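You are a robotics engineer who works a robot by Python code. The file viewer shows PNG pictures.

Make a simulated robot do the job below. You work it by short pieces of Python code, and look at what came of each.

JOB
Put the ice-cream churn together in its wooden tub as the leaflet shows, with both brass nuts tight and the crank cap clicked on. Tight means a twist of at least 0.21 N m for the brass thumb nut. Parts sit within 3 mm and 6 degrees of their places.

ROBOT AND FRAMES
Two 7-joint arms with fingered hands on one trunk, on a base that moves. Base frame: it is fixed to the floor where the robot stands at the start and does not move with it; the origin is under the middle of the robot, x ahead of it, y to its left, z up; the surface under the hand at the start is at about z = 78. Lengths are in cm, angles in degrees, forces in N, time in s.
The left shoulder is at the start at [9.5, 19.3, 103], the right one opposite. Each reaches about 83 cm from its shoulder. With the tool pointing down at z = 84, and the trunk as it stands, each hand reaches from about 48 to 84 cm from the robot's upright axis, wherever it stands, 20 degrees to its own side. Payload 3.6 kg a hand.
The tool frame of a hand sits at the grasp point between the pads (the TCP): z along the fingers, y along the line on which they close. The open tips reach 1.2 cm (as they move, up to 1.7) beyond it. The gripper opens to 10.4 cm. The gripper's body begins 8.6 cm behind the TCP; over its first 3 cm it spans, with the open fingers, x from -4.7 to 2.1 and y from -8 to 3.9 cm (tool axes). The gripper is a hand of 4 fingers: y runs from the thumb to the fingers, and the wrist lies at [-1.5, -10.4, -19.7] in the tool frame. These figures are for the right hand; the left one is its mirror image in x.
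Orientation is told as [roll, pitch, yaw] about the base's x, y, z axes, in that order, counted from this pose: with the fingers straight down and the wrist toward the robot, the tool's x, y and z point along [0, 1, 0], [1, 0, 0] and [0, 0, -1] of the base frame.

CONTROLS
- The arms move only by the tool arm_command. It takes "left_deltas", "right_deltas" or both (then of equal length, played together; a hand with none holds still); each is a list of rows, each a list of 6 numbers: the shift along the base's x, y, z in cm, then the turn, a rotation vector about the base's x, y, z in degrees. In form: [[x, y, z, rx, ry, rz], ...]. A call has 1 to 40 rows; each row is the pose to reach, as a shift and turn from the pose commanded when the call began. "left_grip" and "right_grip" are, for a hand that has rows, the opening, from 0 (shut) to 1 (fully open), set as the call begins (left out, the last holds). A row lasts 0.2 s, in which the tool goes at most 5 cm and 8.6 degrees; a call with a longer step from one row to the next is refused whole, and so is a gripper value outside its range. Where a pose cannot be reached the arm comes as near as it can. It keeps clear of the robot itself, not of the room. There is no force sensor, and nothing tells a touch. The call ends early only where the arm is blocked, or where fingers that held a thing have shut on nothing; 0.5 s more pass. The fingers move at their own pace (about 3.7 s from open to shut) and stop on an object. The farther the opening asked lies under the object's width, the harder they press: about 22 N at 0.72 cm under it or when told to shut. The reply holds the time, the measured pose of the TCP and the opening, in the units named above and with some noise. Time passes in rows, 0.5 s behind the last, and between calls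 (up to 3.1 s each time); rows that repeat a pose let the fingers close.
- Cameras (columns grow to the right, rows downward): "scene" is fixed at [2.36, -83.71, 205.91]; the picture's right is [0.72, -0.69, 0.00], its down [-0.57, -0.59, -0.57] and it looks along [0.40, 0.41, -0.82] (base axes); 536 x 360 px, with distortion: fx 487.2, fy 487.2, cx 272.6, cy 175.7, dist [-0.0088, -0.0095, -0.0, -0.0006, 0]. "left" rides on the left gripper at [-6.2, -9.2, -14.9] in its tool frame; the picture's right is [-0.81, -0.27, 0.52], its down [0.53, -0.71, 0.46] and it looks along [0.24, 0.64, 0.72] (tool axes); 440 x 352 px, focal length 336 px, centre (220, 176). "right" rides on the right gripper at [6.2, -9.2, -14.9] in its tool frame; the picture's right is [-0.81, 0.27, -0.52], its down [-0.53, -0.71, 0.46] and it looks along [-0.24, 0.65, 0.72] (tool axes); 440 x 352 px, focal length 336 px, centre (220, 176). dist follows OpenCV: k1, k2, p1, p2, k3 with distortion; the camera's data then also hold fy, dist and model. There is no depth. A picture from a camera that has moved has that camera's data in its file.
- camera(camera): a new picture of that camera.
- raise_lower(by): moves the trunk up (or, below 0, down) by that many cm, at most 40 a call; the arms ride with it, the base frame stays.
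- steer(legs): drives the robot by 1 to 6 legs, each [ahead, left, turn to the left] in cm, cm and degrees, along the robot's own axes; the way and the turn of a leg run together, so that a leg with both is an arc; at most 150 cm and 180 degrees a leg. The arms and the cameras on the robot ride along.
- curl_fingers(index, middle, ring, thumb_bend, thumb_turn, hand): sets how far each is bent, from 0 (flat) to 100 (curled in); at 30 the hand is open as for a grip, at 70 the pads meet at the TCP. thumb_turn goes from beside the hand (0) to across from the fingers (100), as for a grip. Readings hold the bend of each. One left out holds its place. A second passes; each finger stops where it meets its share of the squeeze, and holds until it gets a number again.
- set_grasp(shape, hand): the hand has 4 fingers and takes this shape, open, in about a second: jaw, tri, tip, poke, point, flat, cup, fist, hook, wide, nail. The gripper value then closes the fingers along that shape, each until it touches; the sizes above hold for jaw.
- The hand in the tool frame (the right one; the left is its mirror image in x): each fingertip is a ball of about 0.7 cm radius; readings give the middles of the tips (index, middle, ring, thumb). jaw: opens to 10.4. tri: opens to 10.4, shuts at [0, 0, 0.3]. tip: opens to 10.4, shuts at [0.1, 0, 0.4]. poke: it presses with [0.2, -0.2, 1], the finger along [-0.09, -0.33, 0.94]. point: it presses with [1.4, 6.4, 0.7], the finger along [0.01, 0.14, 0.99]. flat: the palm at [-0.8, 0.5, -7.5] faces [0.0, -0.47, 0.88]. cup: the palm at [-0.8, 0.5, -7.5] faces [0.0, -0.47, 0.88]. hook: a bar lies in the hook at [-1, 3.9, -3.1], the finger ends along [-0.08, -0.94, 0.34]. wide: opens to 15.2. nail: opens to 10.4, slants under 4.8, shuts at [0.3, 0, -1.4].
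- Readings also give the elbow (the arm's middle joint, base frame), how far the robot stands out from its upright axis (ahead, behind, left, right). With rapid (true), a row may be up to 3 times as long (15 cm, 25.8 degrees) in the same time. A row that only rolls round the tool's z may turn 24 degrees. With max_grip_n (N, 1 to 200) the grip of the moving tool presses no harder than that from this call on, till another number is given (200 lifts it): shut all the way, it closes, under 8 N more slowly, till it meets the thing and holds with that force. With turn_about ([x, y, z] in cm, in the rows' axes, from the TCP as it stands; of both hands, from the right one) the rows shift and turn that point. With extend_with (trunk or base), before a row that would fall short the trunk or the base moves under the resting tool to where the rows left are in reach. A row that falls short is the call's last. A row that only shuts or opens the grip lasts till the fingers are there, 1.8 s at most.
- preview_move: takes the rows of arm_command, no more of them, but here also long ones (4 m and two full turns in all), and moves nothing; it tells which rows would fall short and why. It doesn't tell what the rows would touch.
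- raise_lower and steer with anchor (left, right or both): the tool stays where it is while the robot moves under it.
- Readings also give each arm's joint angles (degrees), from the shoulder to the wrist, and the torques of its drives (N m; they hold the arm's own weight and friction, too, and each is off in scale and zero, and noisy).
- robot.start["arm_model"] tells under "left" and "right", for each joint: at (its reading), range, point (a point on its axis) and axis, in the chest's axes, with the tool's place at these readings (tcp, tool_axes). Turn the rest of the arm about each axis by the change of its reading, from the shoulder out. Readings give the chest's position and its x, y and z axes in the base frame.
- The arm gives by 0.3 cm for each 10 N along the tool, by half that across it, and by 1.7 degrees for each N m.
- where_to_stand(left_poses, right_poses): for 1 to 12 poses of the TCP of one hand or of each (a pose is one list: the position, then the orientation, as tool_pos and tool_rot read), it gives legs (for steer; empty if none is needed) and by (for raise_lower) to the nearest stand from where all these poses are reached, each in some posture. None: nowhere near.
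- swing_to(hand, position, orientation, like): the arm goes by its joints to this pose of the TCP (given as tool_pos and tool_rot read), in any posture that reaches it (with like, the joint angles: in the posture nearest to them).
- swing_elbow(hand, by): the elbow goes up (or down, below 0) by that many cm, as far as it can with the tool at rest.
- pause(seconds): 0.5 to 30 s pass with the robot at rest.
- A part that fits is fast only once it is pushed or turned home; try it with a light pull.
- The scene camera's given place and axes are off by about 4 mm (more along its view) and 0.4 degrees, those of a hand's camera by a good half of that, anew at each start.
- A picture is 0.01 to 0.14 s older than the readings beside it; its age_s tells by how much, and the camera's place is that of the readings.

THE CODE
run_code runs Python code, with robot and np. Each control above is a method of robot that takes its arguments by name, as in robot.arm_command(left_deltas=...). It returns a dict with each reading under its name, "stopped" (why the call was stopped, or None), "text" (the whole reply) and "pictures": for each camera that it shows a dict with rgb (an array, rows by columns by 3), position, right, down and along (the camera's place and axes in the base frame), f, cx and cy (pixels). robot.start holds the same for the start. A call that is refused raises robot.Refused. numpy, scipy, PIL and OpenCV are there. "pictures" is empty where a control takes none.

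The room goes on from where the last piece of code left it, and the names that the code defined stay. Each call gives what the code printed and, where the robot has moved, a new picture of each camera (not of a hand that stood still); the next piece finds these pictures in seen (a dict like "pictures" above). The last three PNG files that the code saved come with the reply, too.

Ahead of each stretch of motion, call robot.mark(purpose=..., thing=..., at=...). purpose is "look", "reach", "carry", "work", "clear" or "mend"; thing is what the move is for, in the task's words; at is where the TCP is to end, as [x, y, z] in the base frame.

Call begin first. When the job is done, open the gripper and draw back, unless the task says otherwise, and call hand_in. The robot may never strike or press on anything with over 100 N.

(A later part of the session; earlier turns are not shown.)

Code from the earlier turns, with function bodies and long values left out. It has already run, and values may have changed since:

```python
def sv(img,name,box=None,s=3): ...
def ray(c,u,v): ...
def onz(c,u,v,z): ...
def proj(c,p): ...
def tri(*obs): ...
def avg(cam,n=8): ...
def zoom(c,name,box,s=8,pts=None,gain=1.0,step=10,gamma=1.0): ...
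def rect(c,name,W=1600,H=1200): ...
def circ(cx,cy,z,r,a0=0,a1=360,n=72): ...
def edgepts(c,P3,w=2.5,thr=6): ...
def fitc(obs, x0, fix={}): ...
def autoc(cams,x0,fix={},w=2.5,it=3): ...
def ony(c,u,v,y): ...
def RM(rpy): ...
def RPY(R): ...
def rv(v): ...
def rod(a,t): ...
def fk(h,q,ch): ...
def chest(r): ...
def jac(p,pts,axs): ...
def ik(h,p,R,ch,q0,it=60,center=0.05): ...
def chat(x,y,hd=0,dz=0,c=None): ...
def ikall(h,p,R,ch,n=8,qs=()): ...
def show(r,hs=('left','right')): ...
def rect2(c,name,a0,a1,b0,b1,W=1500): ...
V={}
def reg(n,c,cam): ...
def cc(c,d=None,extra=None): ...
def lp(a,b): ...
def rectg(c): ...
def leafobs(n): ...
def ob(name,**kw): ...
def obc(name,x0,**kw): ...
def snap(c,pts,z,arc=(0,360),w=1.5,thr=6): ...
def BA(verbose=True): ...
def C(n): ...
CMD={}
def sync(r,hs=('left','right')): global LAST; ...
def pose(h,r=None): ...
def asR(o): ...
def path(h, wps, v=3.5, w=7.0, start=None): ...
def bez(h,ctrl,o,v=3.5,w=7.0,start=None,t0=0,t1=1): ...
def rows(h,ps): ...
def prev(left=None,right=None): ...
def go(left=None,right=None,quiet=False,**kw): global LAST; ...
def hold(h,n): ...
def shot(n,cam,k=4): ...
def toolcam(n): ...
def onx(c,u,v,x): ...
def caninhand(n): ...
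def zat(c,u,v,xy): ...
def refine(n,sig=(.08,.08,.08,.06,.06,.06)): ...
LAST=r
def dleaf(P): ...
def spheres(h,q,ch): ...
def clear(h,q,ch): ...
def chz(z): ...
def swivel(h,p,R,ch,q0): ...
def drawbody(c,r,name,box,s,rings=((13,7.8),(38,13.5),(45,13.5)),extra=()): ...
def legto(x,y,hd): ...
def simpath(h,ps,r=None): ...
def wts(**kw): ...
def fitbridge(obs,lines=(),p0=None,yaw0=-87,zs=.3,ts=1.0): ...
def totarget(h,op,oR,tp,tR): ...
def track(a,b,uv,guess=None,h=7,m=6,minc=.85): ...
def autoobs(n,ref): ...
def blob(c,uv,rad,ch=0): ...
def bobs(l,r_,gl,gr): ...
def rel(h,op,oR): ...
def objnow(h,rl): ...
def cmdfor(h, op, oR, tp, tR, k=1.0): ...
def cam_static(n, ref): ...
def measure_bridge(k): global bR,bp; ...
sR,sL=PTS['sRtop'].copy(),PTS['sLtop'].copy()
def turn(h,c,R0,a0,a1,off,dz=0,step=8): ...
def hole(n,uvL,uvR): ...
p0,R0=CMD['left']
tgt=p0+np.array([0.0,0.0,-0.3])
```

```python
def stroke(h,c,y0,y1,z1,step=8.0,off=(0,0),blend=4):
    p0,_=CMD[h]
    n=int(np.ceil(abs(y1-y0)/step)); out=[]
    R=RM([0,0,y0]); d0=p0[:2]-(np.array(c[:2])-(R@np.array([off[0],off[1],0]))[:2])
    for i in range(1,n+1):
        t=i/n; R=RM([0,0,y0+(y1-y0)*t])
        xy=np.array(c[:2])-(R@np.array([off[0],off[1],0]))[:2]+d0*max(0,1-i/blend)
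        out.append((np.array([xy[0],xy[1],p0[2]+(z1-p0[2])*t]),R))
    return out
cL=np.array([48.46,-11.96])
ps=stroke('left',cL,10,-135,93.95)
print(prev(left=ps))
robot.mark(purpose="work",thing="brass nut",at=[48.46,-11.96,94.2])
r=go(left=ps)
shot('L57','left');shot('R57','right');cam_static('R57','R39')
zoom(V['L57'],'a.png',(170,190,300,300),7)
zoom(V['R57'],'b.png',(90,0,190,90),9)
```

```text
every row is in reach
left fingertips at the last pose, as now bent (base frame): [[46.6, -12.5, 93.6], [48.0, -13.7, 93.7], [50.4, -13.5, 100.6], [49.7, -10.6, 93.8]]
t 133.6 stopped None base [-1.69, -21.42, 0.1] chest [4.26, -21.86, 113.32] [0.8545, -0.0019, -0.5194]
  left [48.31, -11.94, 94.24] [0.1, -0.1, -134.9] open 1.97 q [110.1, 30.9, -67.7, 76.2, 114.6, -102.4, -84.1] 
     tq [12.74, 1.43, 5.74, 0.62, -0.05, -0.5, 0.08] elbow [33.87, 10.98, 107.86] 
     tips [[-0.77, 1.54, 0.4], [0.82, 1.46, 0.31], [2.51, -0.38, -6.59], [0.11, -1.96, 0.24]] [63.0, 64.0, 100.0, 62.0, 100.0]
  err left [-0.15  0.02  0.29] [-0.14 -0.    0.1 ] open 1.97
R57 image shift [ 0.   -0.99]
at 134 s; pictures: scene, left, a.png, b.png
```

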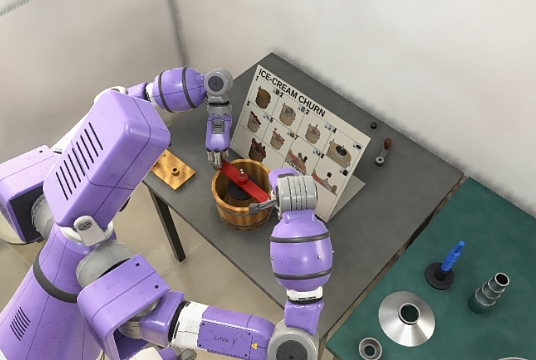

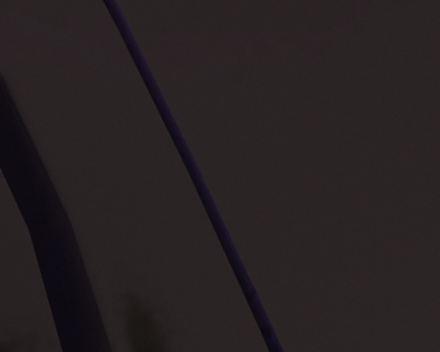

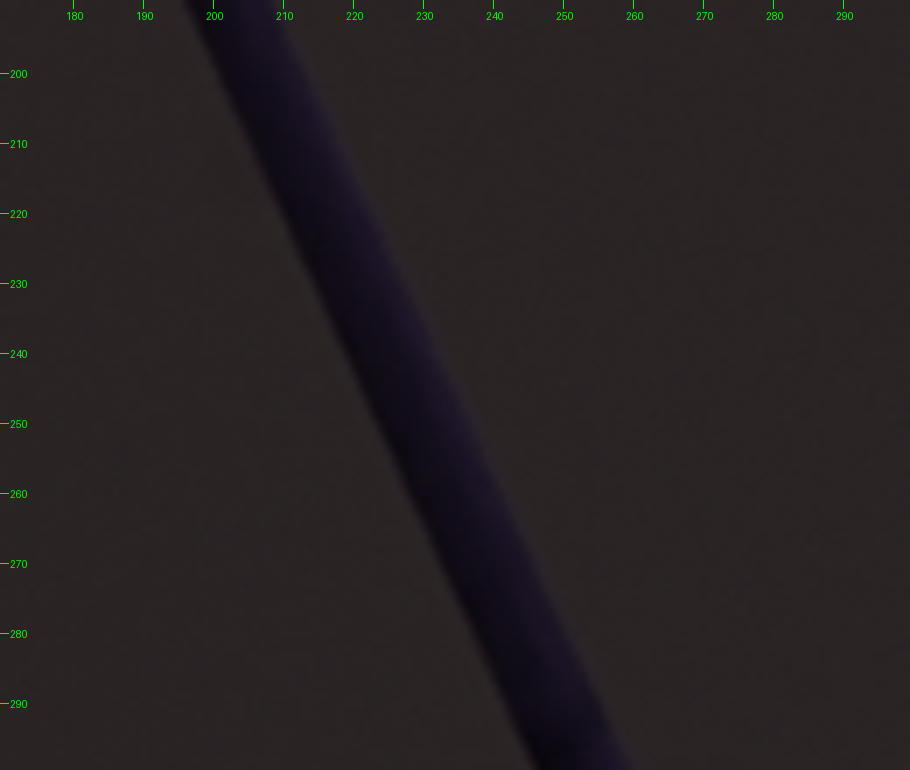

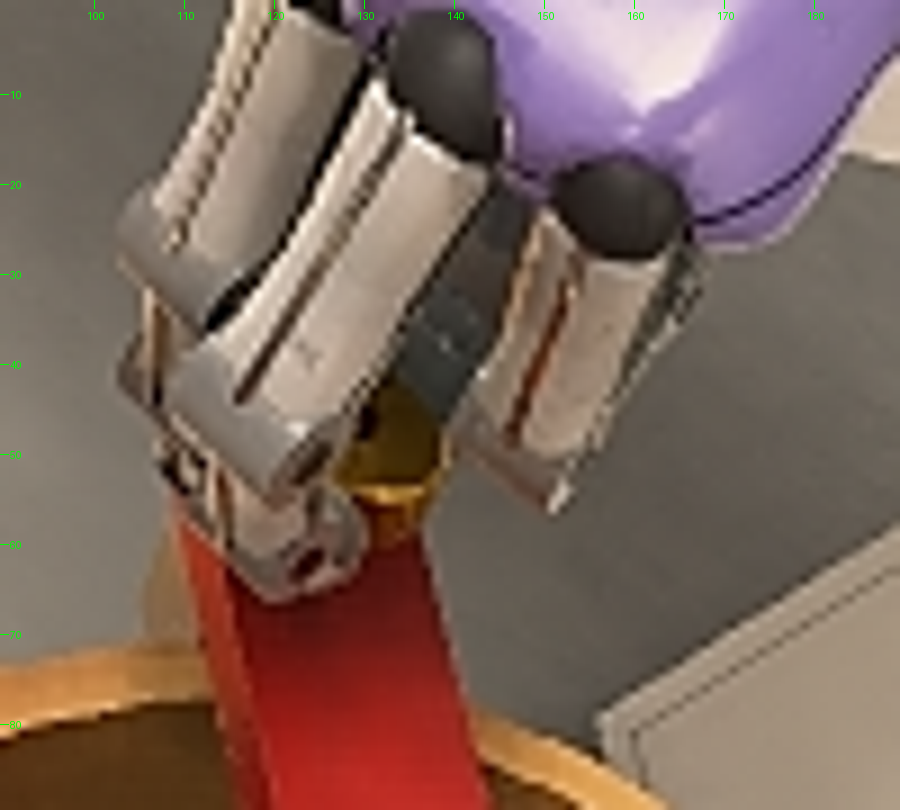

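```python
robot.mark(purpose="work",thing="brass nut",at=[48.46,-11.96,94.2])
p0,R0=CMD['left']
pu=np.array([48.46,-11.96,94.2])
ps=[(p0+(pu-p0)*k/3,R0) for k in (1,2,3)]+[(pu,RM([0,0,y])) for y in np.linspace(-135,25,9)[1:]]
print(prev(left=ps))
r=go(left=ps,left_grip=0.39)
shot('L58','left');shot('R58','right');cam_static('R58','R39')
zoom(V['L58'],'a.png',(170,190,300,300),7)
zoom(V['R58'],'b.png',(90,0,190,90),9)
```

```text
every row is in reach
left fingertips at the last pose, as now bent (base frame): [[50.1, -12.1, 93.9], [49.4, -10.6, 94.0], [47.0, -9.9, 100.9], [46.5, -12.7, 94.0]]
t 137.3 stopped None base [-1.69, -21.43, 0.1] chest [4.42, -21.75, 113.36] [0.8551, -0.002, -0.5185]
  left [48.43, -11.94, 94.24] [-0.4, -0.1, 25.1] open 4.1 q [114.5, 35.5, -79.4, 121.4, 51.9, -108.8, 101.6] 
     tq [12.49, -0.05, 9.56, 0.14, -0.27, -0.12, 0.0] elbow [32.9, 13.08, 109.51] 
     tips [[-0.79, 2.65, 0.38], [0.79, 2.8, 0.35], [2.47, -0.64, -5.56], [-0.04, -2.81, 0.34]] [54.0, 54.0, 95.0, 53.0, 100.0]
  err left [-0.03  0.02  0.04] [-0.32 -0.26  0.1 ] open 4.1
R58 image shift [ 0.07 -1.01]
at 137 s; pictures: scene, left, a.png, b.png
```

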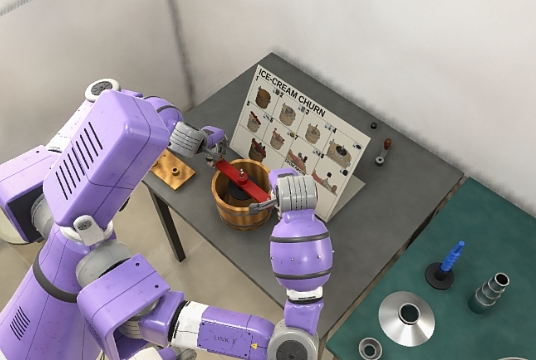

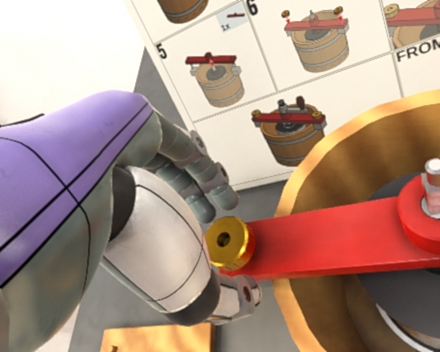

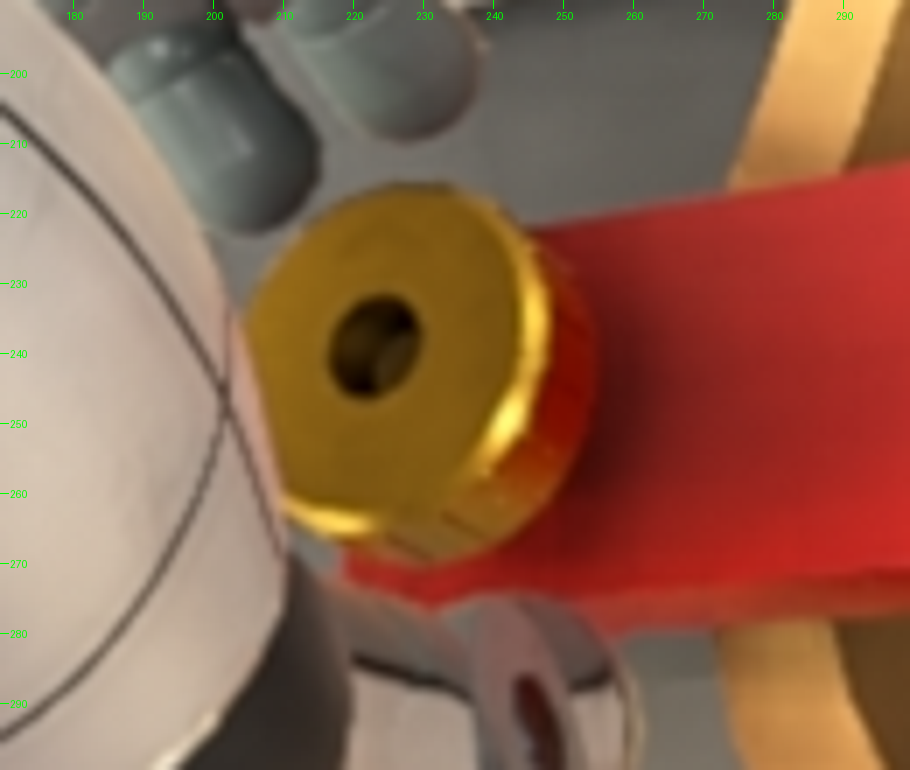

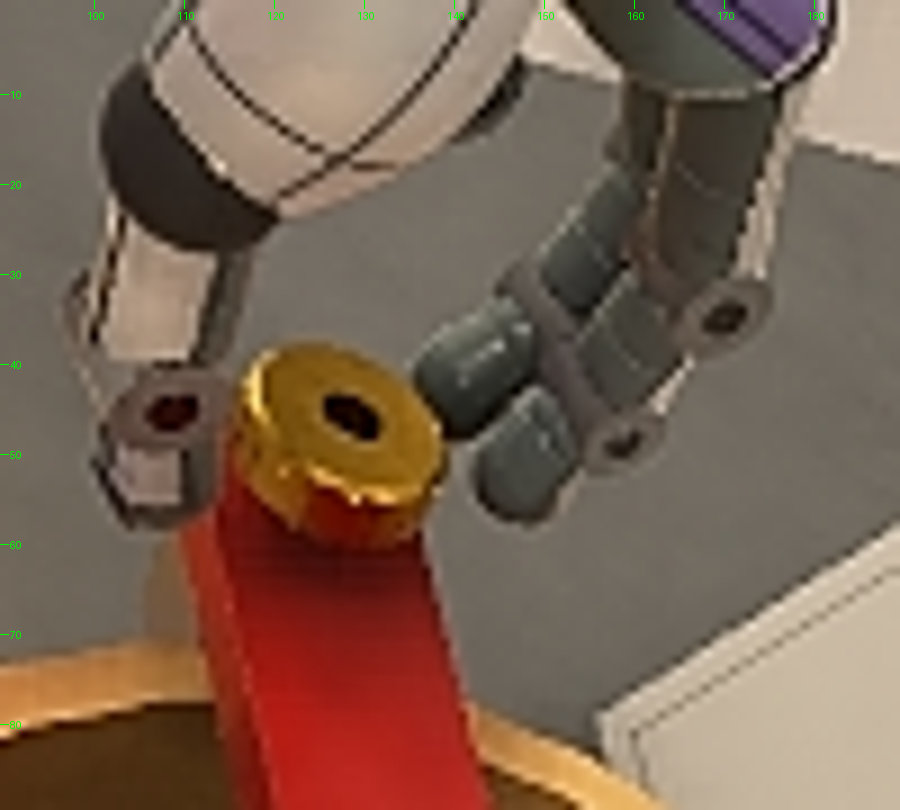

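```python
P=hole(58,(223,239),(128.5,45.8))
for n in (55,56,58):
    b=blob(V['R%d'%n],(128.5,45.8),5)
    # intersect with stud axis
    best=min(((np.linalg.norm(proj(C('R%d'%n),np.array([48.46,-11.97,z]))-b),z) for z in np.arange(93,95.5,0.01)))
    print(n,b,best)
zoom(V['L58'],'a.png',(195,205,275,285),11,gamma=0.8)
zoom(V['L58'],'b.png',(230,0,440,180),5)
```

```text
px [223.1  239.08] [128.65  45.81] (array([ 48.52, -11.86,  94.42]), [0.01, 0.01])
55 [128.69  45.89] (np.float64(0.21209301800903152), np.float64(94.53000000000078))
56 [128.68  45.91] (np.float64(0.04943601964666062), np.float64(94.53000000000078))
58 [128.65  45.81] (np.float64(0.03423047961805596), np.float64(94.51000000000077))
at 137 s; pictures: a.png, b.png
```

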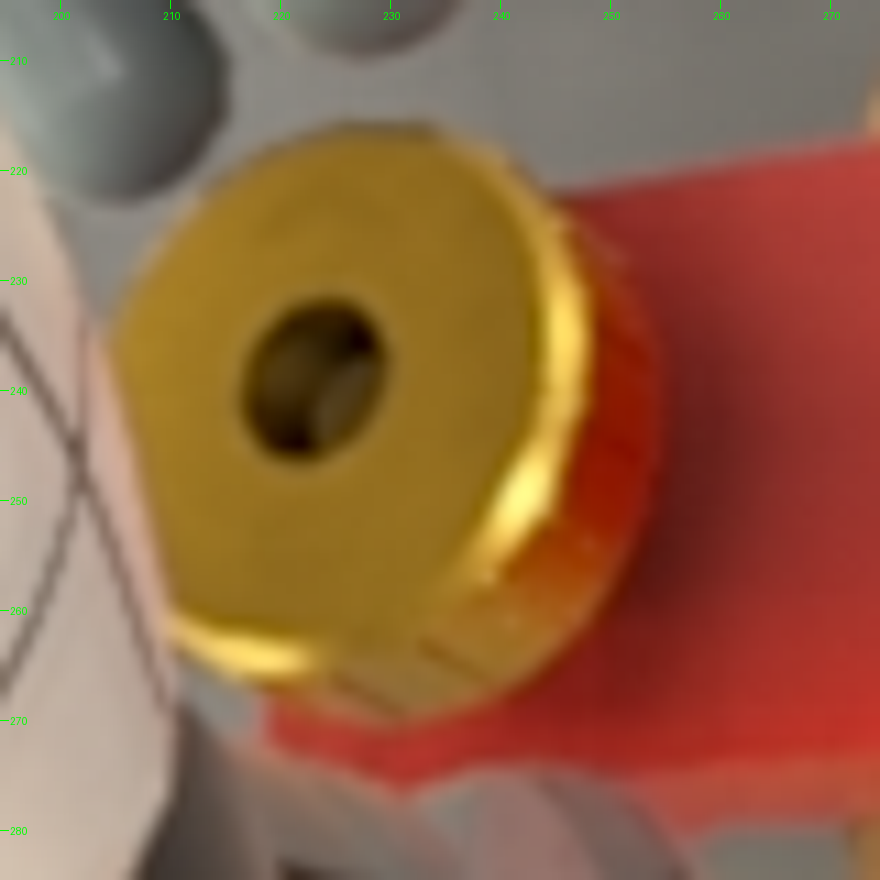

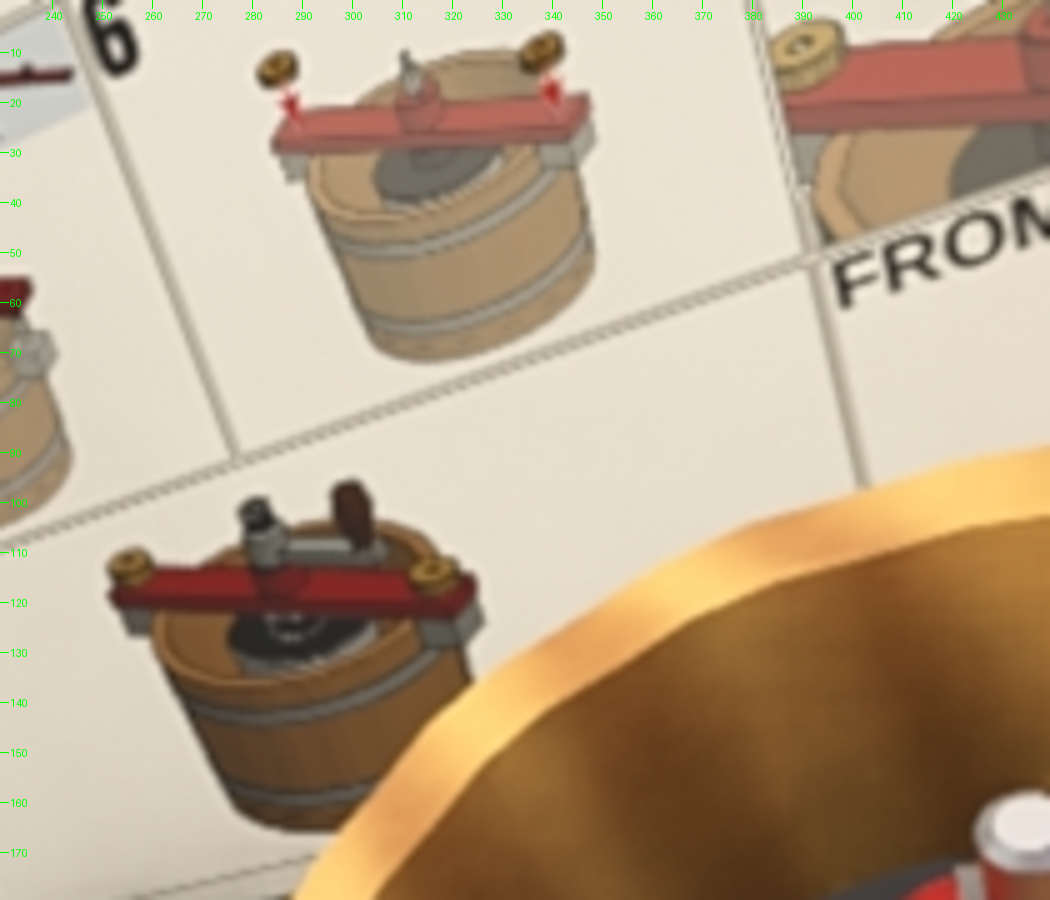

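```python
c=C('L58')
Pn=onz(c,223.1,239.08,94.5); print(Pn)
pts=[]
for z,rr in ((94.5,1.3),(94.4,1.43),(93.5,1.43),(93.92,0.29)):
    pts+= [proj(c,p) for p in circ(Pn[0],Pn[1],z,rr,n=40)]
zoom(V['L58'],'a.png',(195,205,275,285),11,gamma=0.8,pts=pts)
c=C('R58'); pts=[]
for z,rr in ((94.5,1.3),(93.5,1.43)):
    pts+= [proj(c,p) for p in circ(48.46,-11.97,z,rr,n=30)]
zoom(V['R58'],'b.png',(105,30,150,75),18,gamma=0.8,pts=pts)
zoom(V['L55'],'c.png',(280,0,440,110),6)
```

```text
[ 48.5  -11.92  94.5 ]
at 137 s; pictures: a.png, b.png, c.png
```

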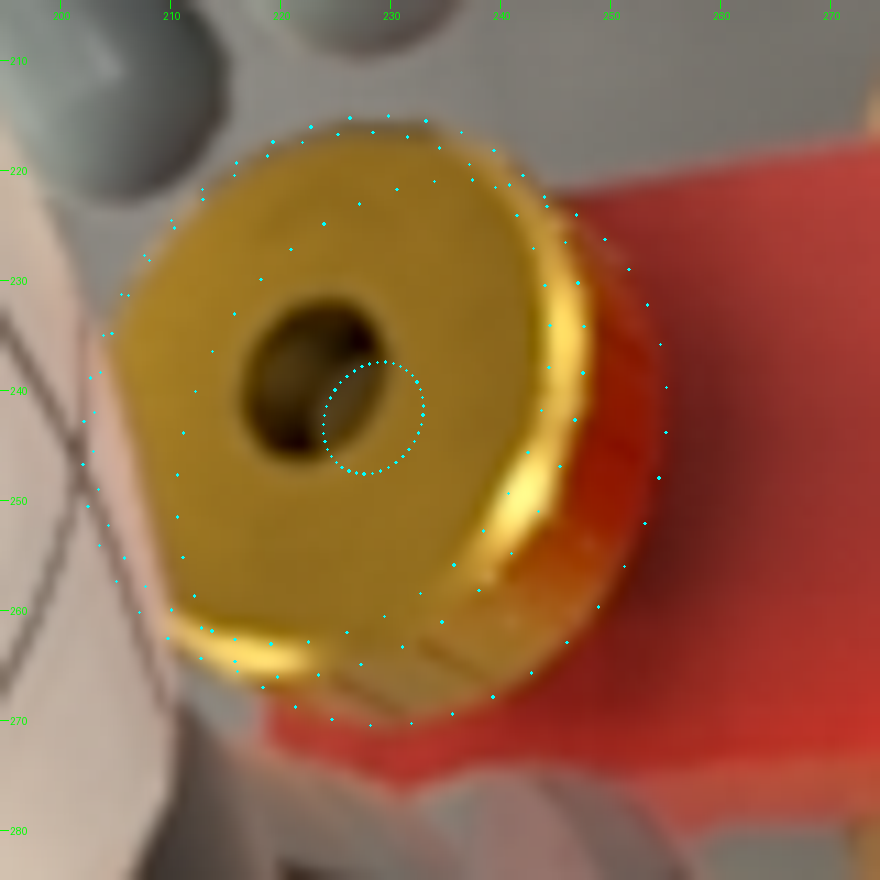

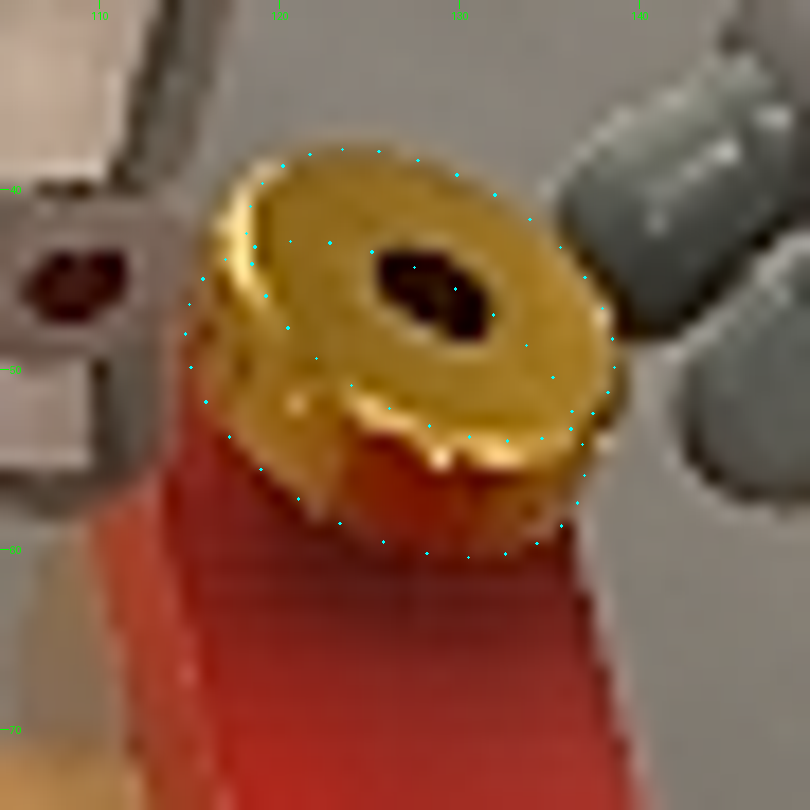

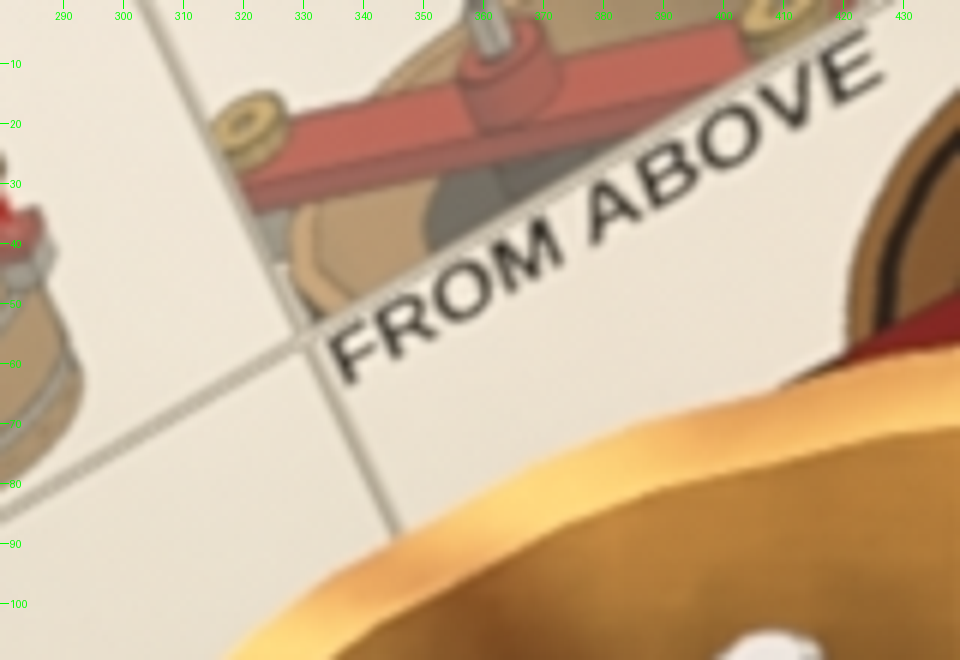

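```python
def cycle(h,c,zg,y0=25,y1=-135,press=0.2,n=12,zback=None,op=0.39,step=8,back=True):
    p0,R0=CMD[h]
    pg=np.array([c[0],c[1],zg])
    ps=[(pg,R0)]*4
    r1=go(**{h:ps,h+'_grip':0.0},max_grip_n=n,quiet=True)
    print('grip',pose(h)[0].round(2),r1.get(h+'_opening',None))
    CMDz=zg-press
    ps=[(np.array([c[0],c[1],zg-press*0.8]),R0)]
    nst=int(np.ceil(abs(y1-y0)/step))
    ps+=[(np.array([c[0],c[1],zg-press*(0.8+0.2*i/nst)]),RM([0,0,y0+(y1-y0)*i/nst])) for i in range(1,nst+1)]
    r2=go(**{h:ps})
    if not back: return r2
    p0,R0=CMD[h]; pu=np.array([c[0],c[1],zback or zg])
    ps=[(p0+(pu-p0)*k/3,R0) for k in (1,2,3)]+[(pu,RM([0,0,y])) for y in np.linspace(y1,y0,int(np.ceil(abs(y1-y0)/21))+1)[1:]]
    r3=go(**{h:ps,h+'_grip':op},quiet=True)
    return r3
def zax(n,uv,c):
    b=blob(V['R%d'%n],uv,5)
    best=min(((np.linalg.norm(proj(C('R%d'%n),np.array([c[0],c[1],z]))-b),z) for z in np.arange(93,95.5,0.01)))
    print('R',n,b,np.round(best,2)); return best[1]
robot.mark(purpose="work",thing="brass nut",at=[48.47,-11.96,94.2])
cL=np.array([48.48,-11.96])
cycle('left',cL,94.25,press=0.3)
shot('L59','left');shot('R59','right');cam_static('R59','R39')
hole(59,(223,239),(128.5,46)); zax(59,(128.5,46),(48.46,-11.97))
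zoom(V['L59'],'a.png',(195,205,275,285),11,gamma=0.8)
zoom(V['R59'],'b.png',(105,30,150,75),18,gamma=0.8)
```

```text
err left [-0.04  0.07 -0.04] [ 0.04 -0.09  0.  ] open 2.14
grip [ 48.44 -11.89  94.21] 2.14
t 143.8 stopped None base [-1.69, -21.43, 0.1] chest [4.43, -21.79, 113.41] [0.8553, -0.0019, -0.5182]
  left [48.33, -12.02, 94.12] [0.4, -0.2, -135.0] open 1.8 q [115.2, 32.6, -77.2, 76.4, 120.4, -97.3, -87.0] 
     tq [13.77, 0.39, 7.26, 0.75, 0.36, -0.55, 0.08] elbow [33.7, 11.74, 110.42] 
     tips [[-0.93, 1.43, 0.45], [0.88, 1.59, 0.37], [2.46, -0.42, -6.58], [0.02, -1.99, 0.3]] [63.0, 64.0, 100.0, 62.0, 100.0]
  err left [-0.15 -0.06  0.17] [-0.42 -0.14  0.  ] open 1.8
  err left [-0.15 -0.07  0.13] [-0.1  -0.27 -0.1 ] open 4.13
R59 image shift [ 0.04 -0.3 ]
px [225.51 240.05] [128.61  46.77] (array([ 48.45, -11.96,  94.44]), [0.02, 0.02])
R 59 [128.61  46.77] [ 0.35 94.44]
at 146 s; pictures: scene, a.png, b.png
```

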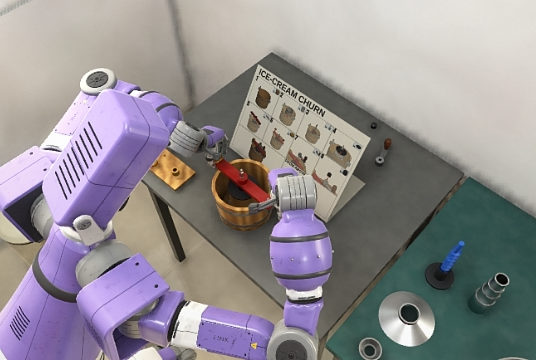

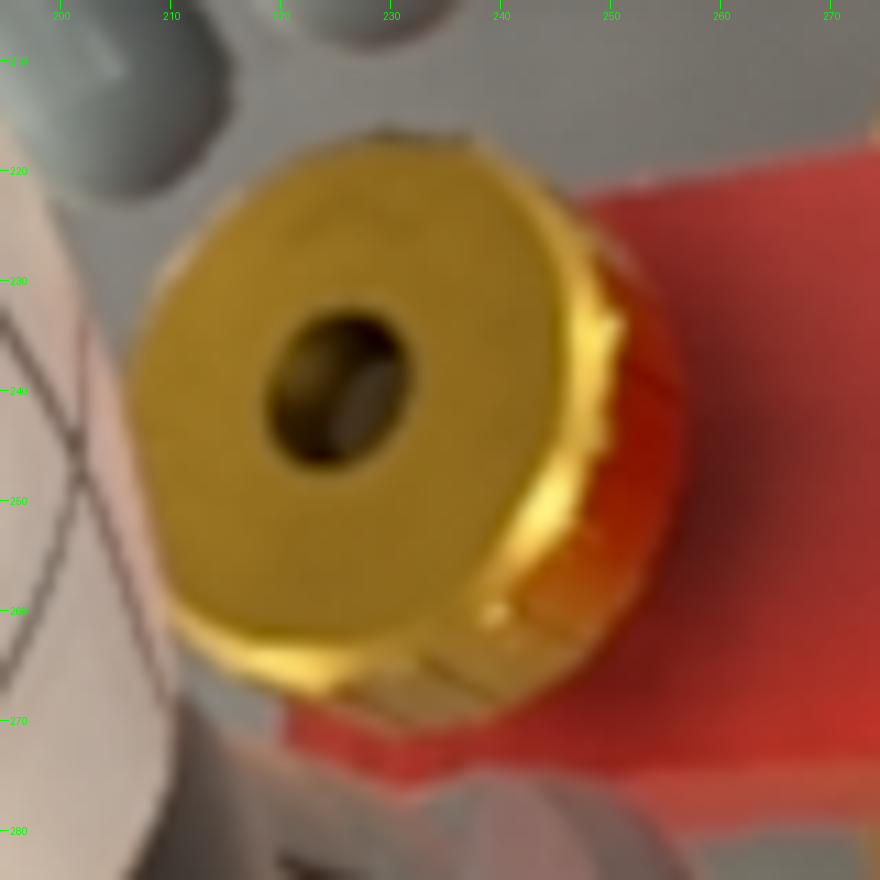

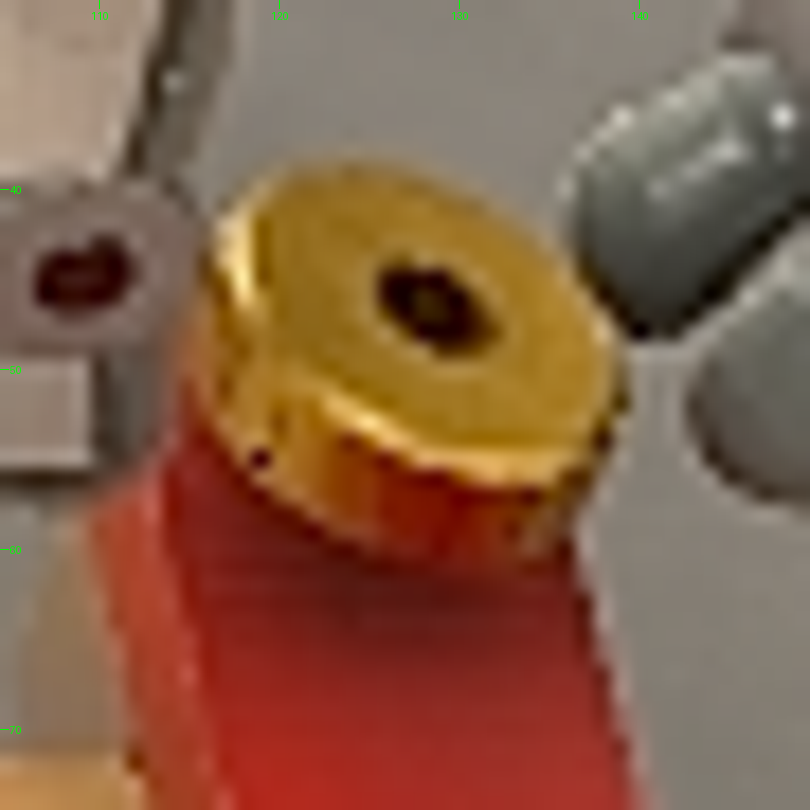

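```python
print([k for k in LAST.keys()])
import cv2
def pshift(a,b,box):
    x0,y0,x1,y1=box
    A=np.asarray(a['rgb'],np.float32)[y0:y1,x0:x1].mean(2); B=np.asarray(b['rgb'],np.float32)[y0:y1,x0:x1].mean(2)
    w=cv2.createHanningWindow(A.shape[::-1],cv2.CV_32F)
    (dx,dy),q=cv2.phaseCorrelate(A-A.mean(),B-B.mean(),w)
    return np.array([dx,dy]),q
print(proj(C('R59'),sR))
sv(V['R59']['rgb'],'a.png')
print(pshift(V['R58'],V['R59'],(120,150,220,250)))
```

```text
['stopped', 'text', 'clock', 'left_tool_pos', 'left_tool_rot', 'left_opening', 'left_shape', 'left_bend', 'left_fingertips', 'left_joint angles', 'left_joint torques', 'left_elbow', 'right_tool_pos', 'right_tool_rot', 'right_opening', 'right_shape', 'right_bend', 'right_fingertips', 'right_joint angles', 'right_joint torques', 'right_elbow', "left joints allow a turn about the tool's z of", 'trunk travel left (down, up)', 'robot x, y, heading', 'stands out', 'chest position', 'chest axes', 'pictures']
[163.33 193.97]
(array([0.03, 0.64]), 1.0367397550582886)
at 146 s; pictures: a.png
```

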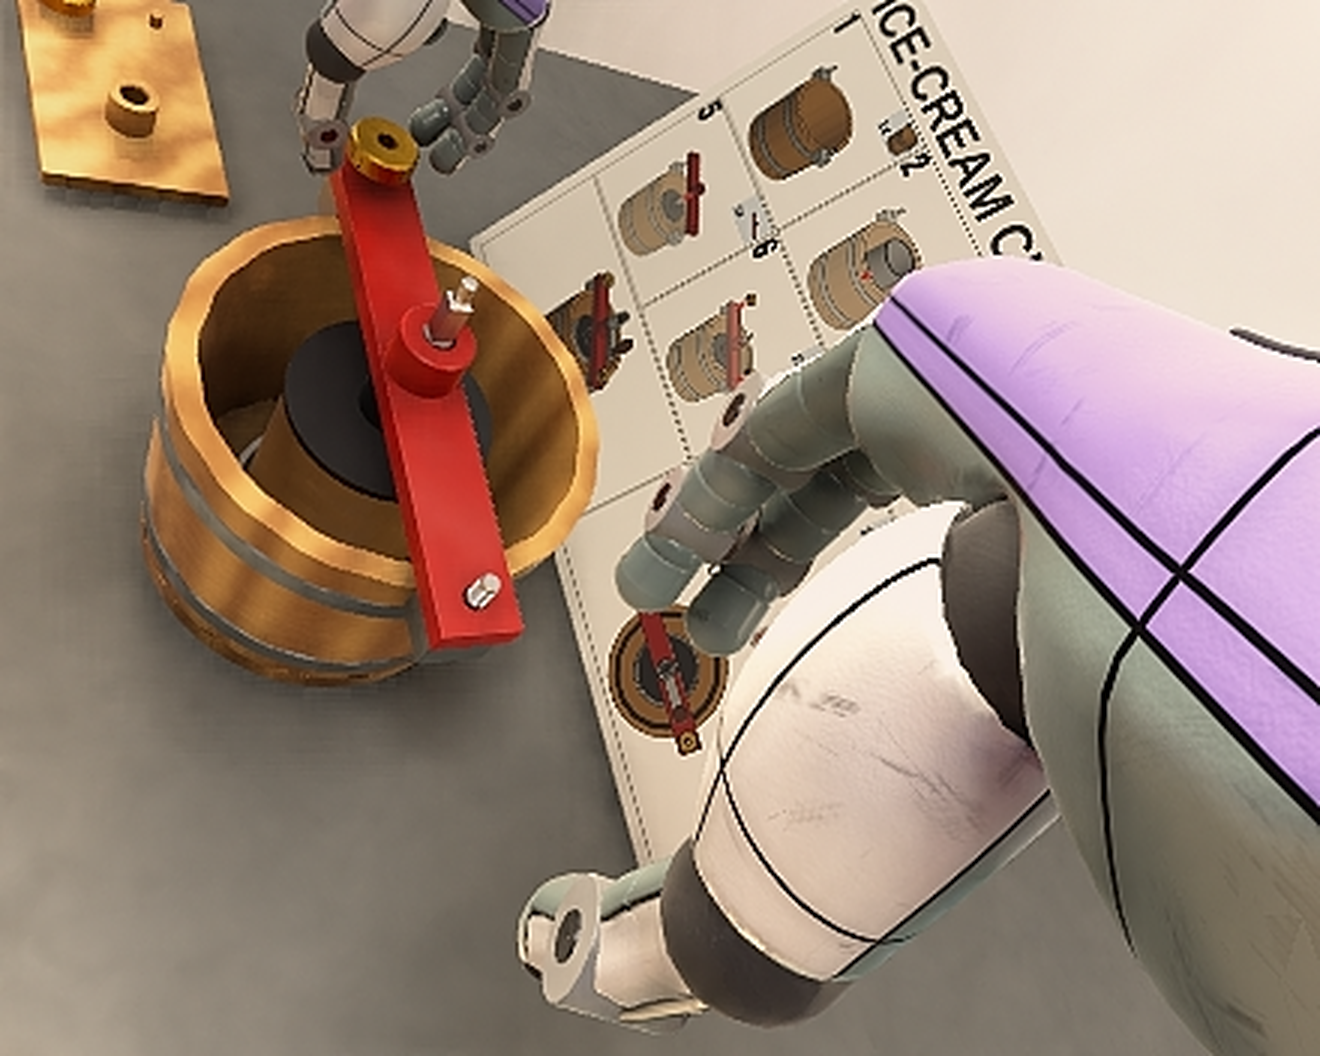

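```python
print(LAST["left joints allow a turn about the tool's z of"])
def tubmove(ref='R59'):
    p=robot.camera(camera='right')['pictures']['right']
    a,_=pshift(V[ref],p,(120,165,190,235)); b,_=pshift(V[ref],p,(200,40,280,130))
    return a-b
LOG=[]
def st(h,tag):
    p,R=pose(h); e=RPY(R)[2]-RPY(CMD[h][1])[2]
    tq=LAST[h+'_joint torques']
    LOG.append((tag,p.copy(),RPY(CMD[h][1])[2],e,tq,LAST[h+'_joint angles'],LAST))
    print(tag,'yaw %.0f'%RPY(CMD[h][1])[2],'perr',(p-CMD[h][0]).round(2),'yawerr %.2f'%e,'tq',tq,'open',LAST[h+'_opening'])
    return e,tq[6]
import io,contextlib
def goq(**k):
    with contextlib.redirect_stdout(io.StringIO()):
        r=go(quiet=True,**k)
    if r['stopped']: print('STOPPED',r['stopped'])
    return r
def grip(h,c,zg,n,rows=4):
    R0=CMD[h][1]; pg=np.array([c[0],c[1],zg])
    goq(**{h:[(pg,R0)]*rows,h+'_grip':0.0},max_grip_n=n); st(h,'grip')
def twist(h,c,z,y1,step=8):
    p0,R0=CMD[h]; y0=RPY(R0)[2]; n=int(np.ceil(abs(y1-y0)/step))
    ps=[(np.array([c[0],c[1],p0[2]+(z-p0[2])*min(1,i/3)]),RM([0,0,y0+(y1-y0)*i/n])) for i in range(1,n+1)]
    goq(**{h:ps}); return st(h,'twist')
def back(h,c,z,y0,op=0.39):
    p0,R0=CMD[h]; y1=RPY(R0)[2]; pu=np.array([c[0],c[1],z])
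    ps=[(p0+(pu-p0)*k/3,R0) for k in (1,2,3)]+[(pu,RM([0,0,y])) for y in np.linspace(y1,y0,int(np.ceil(abs(y1-y0)/21))+1)[1:]]
    goq(**{h:ps,h+'_grip':op}); st(h,'back')
def look(n,uv=(128.5,47)):
    shot('L%d'%n,'left');shot('R%d'%n,'right');cam_static('R%d'%n,'R39')
    hole(n,(225,240),uv); zax(n,uv,(48.46,-11.97))
    zoom(V['L%d'%n],'a.png',(195,205,275,285),9,gamma=0.8)
    zoom(V['R%d'%n],'b.png',(105,30,150,75),14,gamma=0.8)
robot.mark(purpose="work",thing="brass nut",at=[48.47,-11.96,94.2])
grip('left',cL,94.25,9)
e,t=twist('left',cL,94.1,-55); d=tubmove(); print('tub',d)
if np.linalg.norm(d)<1.5:
    e,t=twist('left',cL,94.05,-135); d=tubmove(); print('tub',d)
    if np.linalg.norm(d)<1.5:
        back('left',cL,94.2,25)
look(60)
```

```text
[250.0, -80.0]
grip yaw 25 perr [-0.12 -0.11  0.12] yawerr -0.10 tq [12.31, -0.39, 10.0, -0.09, -0.26, -0.04, 0.05] open 1.99
twist yaw -55 perr [-0.08 -0.13  0.07] yawerr -0.10 tq [9.54, -0.02, 8.54, 1.08, 0.52, 0.09, 0.03] open 1.95
tub [0.03 0.17]
twist yaw -135 perr [-0.06 -0.16  0.07] yawerr -0.10 tq [14.11, 0.58, 8.45, 1.22, 0.48, -0.47, 0.12] open 2.1
tub [-0.2  -0.18]
back yaw 25 perr [-0.04 -0.01  0.09] yawerr 0.10 tq [11.97, -0.68, 9.69, -0.53, -0.3, -0.16, -0.03] open 4.04
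R60 image shift [-0.27 -0.79]
px [225.52 240.5 ] [128.18  46.77] (array([ 48.31, -12.16,  94.59]), [0.02, 0.02])
R 60 [128.18  46.77] [ 0.37 94.42]
at 157 s; pictures: scene, a.png, b.png
```

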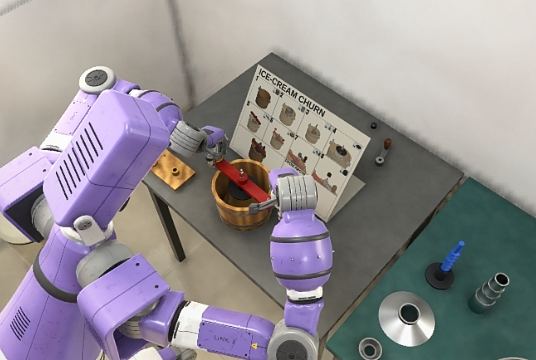

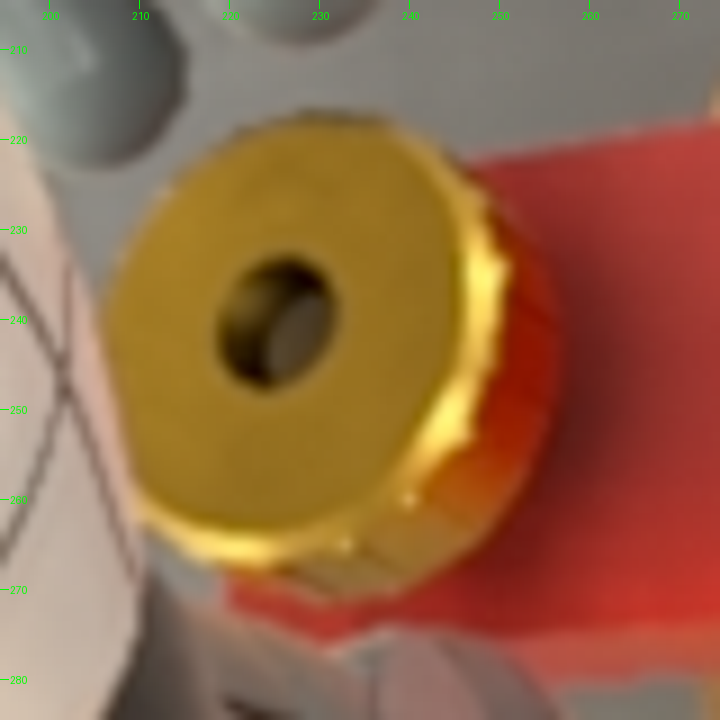

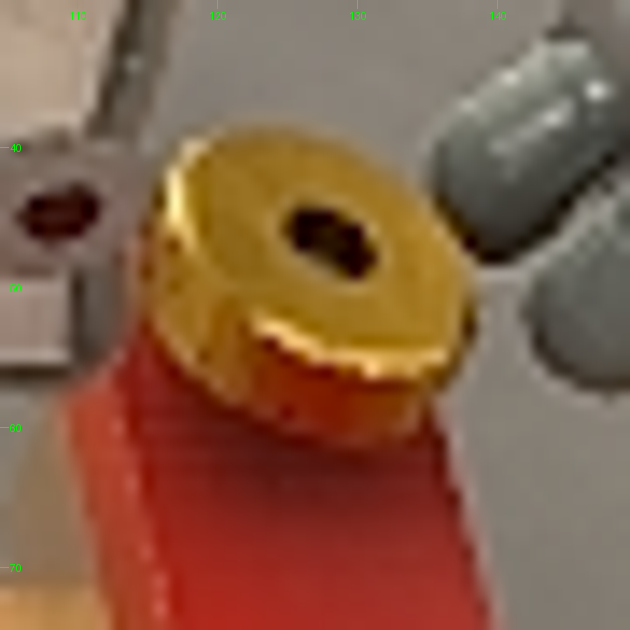

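```python
am=robot.start['arm_model']['left']
print([j['range'] for j in am['joints']] if 'joints' in am else am.keys())
p=np.array([48.48,-11.96,94.2])
for y in (45,60,75,90):
    print(y,prev(left=[(p,RM([0,0,a])) for a in np.linspace(25,y,8)[1:]]).split('\n')[0])
for y in (-150,-165,-179):
    print(y,prev(left=[(p,RM([0,0,a])) for a in np.linspace(25,y,30)[1:]]).split('\n')[0])
```

```text
dict_keys(['at', 'range', 'point', 'axis', 'slides', 'tcp', 'tool_axes'])
45 every row is in reach
60 every row is in reach
75 every row is in reach
90 every row is in reach
-150 every row is in reach
-165 left hand would fall short: row 28, 29 (row 28: joint 3, 7 at its end (1 is at the shoulder); short by 0.2 cm and 69.0 degrees; another posture of the arm reaches the last pose; with extend_with the robot looks for a place from which the rows are in reach)
-179 left hand would fall short: row 26, 27, 28, 29 (row 26: joint 3, 7 at its end (1 is at the shoulder); short by 0.1 cm and 70.0 degrees; another posture of the arm reaches the last pose; with extend_with the robot looks for a place from which the rows are in reach)
at 157 s; pictures: scene
```

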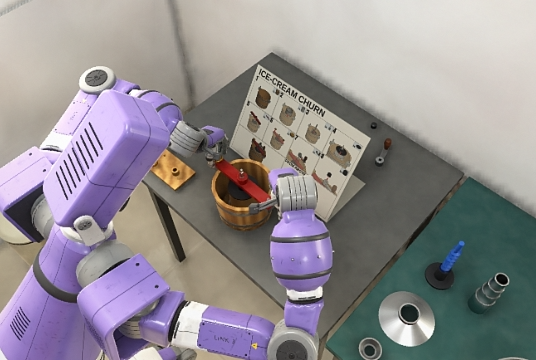

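```python
print(am['range'])
robot.mark(purpose="work",thing="brass nut",at=[48.47,-11.96,94.1])
grip('left',cL,94.2,9,rows=3)
e,t=twist('left',cL,94.05,-58); d=tubmove(); print('tub',d)
if np.linalg.norm(d)<1.5:
    e,t=twist('left',cL,94.0,-140); d=tubmove(); print('tub',d)
    if np.linalg.norm(d)<1.5:
        back('left',cL,94.15,55)
show(LAST,('left',))
look(61)
```

```text
[[-66.0, 170.0], [-23.0, 147.0], [-147.0, 147.0], [2.0, 144.0], [-164.0, 164.0], [-115.0, 115.0], [-172.0, 172.0]]
grip yaw 25 perr [-0.06  0.01  0.04] yawerr -0.10 tq [12.09, -0.6, 9.61, -0.12, -0.17, -0.01, 0.01] open 2.06
twist yaw -58 perr [-0.11 -0.02  0.19] yawerr -0.40 tq [10.18, -0.84, 9.64, 0.53, 0.51, 0.17, 0.05] open 1.85
tub [-0.06  0.13]
twist yaw -140 perr [-0.05 -0.13  0.12] yawerr 0.00 tq [13.1, 0.03, 7.98, 1.03, 0.61, -0.45, 0.17] open 1.76
tub [ 0.06 -0.11]
back yaw 55 perr [-0.08 -0.18  0.16] yawerr 0.20 tq [12.52, 0.07, 9.38, -2.0, -0.19, -0.36, 0.06] open 4.07
t 168.4 stopped None base [-1.69, -21.43, 0.1] chest [4.33, -21.76, 113.44] [0.8549, -0.002, -0.5188]
  left [48.4, -12.14, 94.31] [-0.2, 0.1, 55.2] open 4.07 q [135.2, 25.3, -102.8, 110.4, 74.6, -106.8, 136.6] 
     tq [12.52, 0.07, 9.38, -2.0, -0.19, -0.36, 0.06] elbow [34.86, 8.48, 118.83] 
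     tips [[-0.97, 2.71, 0.43], [0.88, 2.8, 0.42], [2.5, -0.69, -5.62], [0.02, -2.82, 0.28]] [54.0, 54.0, 95.0, 54.0, 100.0]
R61 image shift [ 0.02 -0.98]
px [223.67 241.15] [132.3   47.06] (array([ 48.58, -12.63,  95.15]), [0.07, 0.07])
R 61 [132.3   47.06] [ 3.74 94.6 ]
at 168 s; pictures: scene, left, a.png, b.png
```

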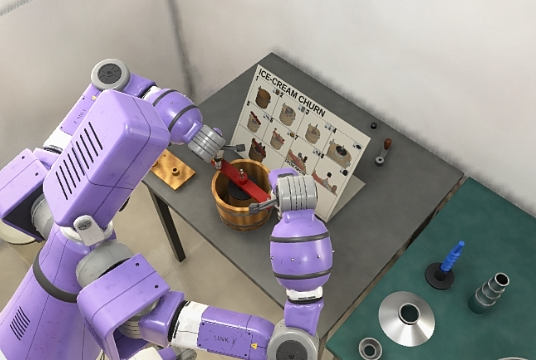

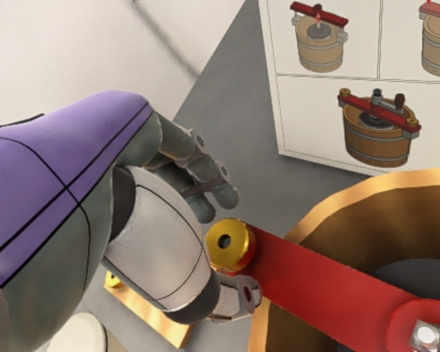

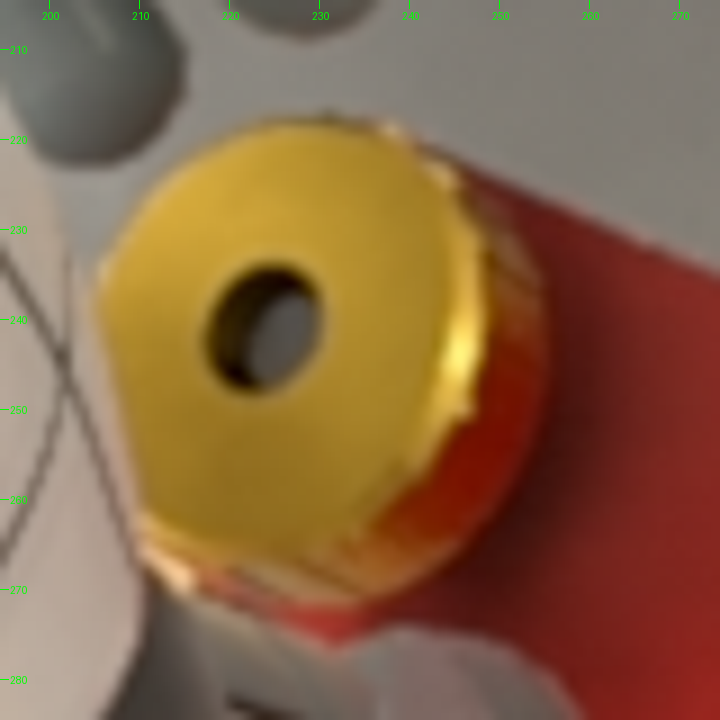

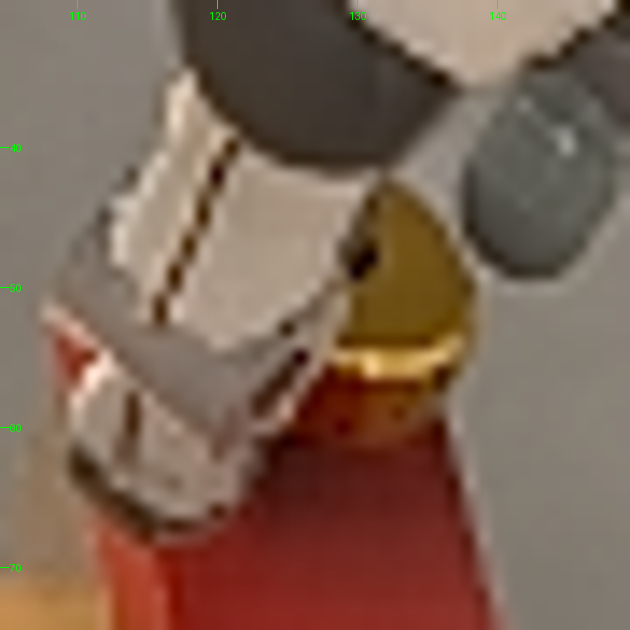

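```python
from scipy.ndimage import map_coordinates
def prof(name,uv=(224.5,241)):
    b=blob(V[name],uv,10); c=C(name)
    P=onz(c,*b,94.3); d=proj(c,P-np.array([0,0,1.0]))-proj(c,P); L=np.linalg.norm(d); d/=L
    s=np.arange(-9,9.01,0.25); im=np.asarray(V[name]['rgb'],float)
    pr=lambda ch: map_coordinates(im[...,ch],[b[1]+s*d[1],b[0]+s*d[0]],order=1)
    R_,B_=pr(0),pr(2)
    # near hole edge (yellow->dark) and stud edge (blue rises)
    i0=np.argmin(R_[:30]); hi=R_[0]; th=(hi+R_[i0])/2; k=np.where(R_[:i0+1]<th)[0][0]; e0=s[k-1]+0.25*(R_[k-1]-th)/(R_[k-1]-R_[k])
    j=np.argmin(np.abs(s-3.0)); lo=B_[i0:j].min(); jl=i0+np.argmin(B_[i0:j]); th=(lo+B_[j])/2; k=jl+np.where(B_[jl:j+1]>th)[0][0]; e1=s[k-1]+0.25*(th-B_[k-1])/(B_[k]-B_[k-1]+1e-9)
    print(name,'gap px %.2f'%(e1-e0),'px/cm %.1f'%L,'-> %.2f cm'%((e1-e0)/L))
for n in (55,58,59,60,61): prof('L%d'%n)
robot.mark(purpose="work",thing="brass nut",at=[48.47,-11.96,94.0])
cL=np.array([48.52,-11.9])
grip('left',cL,94.1,9,rows=3)
e,t=twist('left',cL,93.98,-42); d=tubmove(); print('tub',d)
if np.linalg.norm(d)<1.5:
    e,t=twist('left',cL,93.93,-140); d=tubmove(); print('tub',d)
    if np.linalg.norm(d)<1.5:
        back('left',cL,94.05,55)
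shot('L62','left');prof('L62')
zoom(V['L62'],'a.png',(195,205,275,285),9,gamma=0.8)
```

```text
L55 gap px 7.54 px/cm 10.4 -> 0.72 cm
L58 gap px 7.62 px/cm 10.5 -> 0.72 cm
L59 gap px 6.40 px/cm 10.4 -> 0.61 cm
L60 gap px 4.94 px/cm 10.4 -> 0.47 cm
L61 gap px 5.52 px/cm 10.4 -> 0.53 cm
grip yaw 55 perr [-0.06 -0.09  0.02] yawerr 0.00 tq [12.77, 0.33, 8.74, -2.0, -0.32, -0.46, 0.03] open 2.03
twist yaw -42 perr [-0.11 -0.18  0.16] yawerr -0.30 tq [10.7, -0.53, 9.73, -2.83, -0.19, 0.14, -0.11] open 2.18
tub [-0.09 -0.17]
twist yaw -140 perr [-0.09 -0.01  0.15] yawerr 0.10 tq [14.76, -0.37, 8.56, -0.91, 0.19, -0.21, -0.07] open 2.27
tub [ 0.21 -0.44]
back yaw 55 perr [-0.12 -0.11  0.05] yawerr -0.20 tq [12.92, -0.5, 8.49, -2.45, -0.19, -0.35, -0.03] open 4.16
L62 gap px 4.54 px/cm 10.6 -> 0.43 cm
at 180 s; pictures: scene, a.png
```

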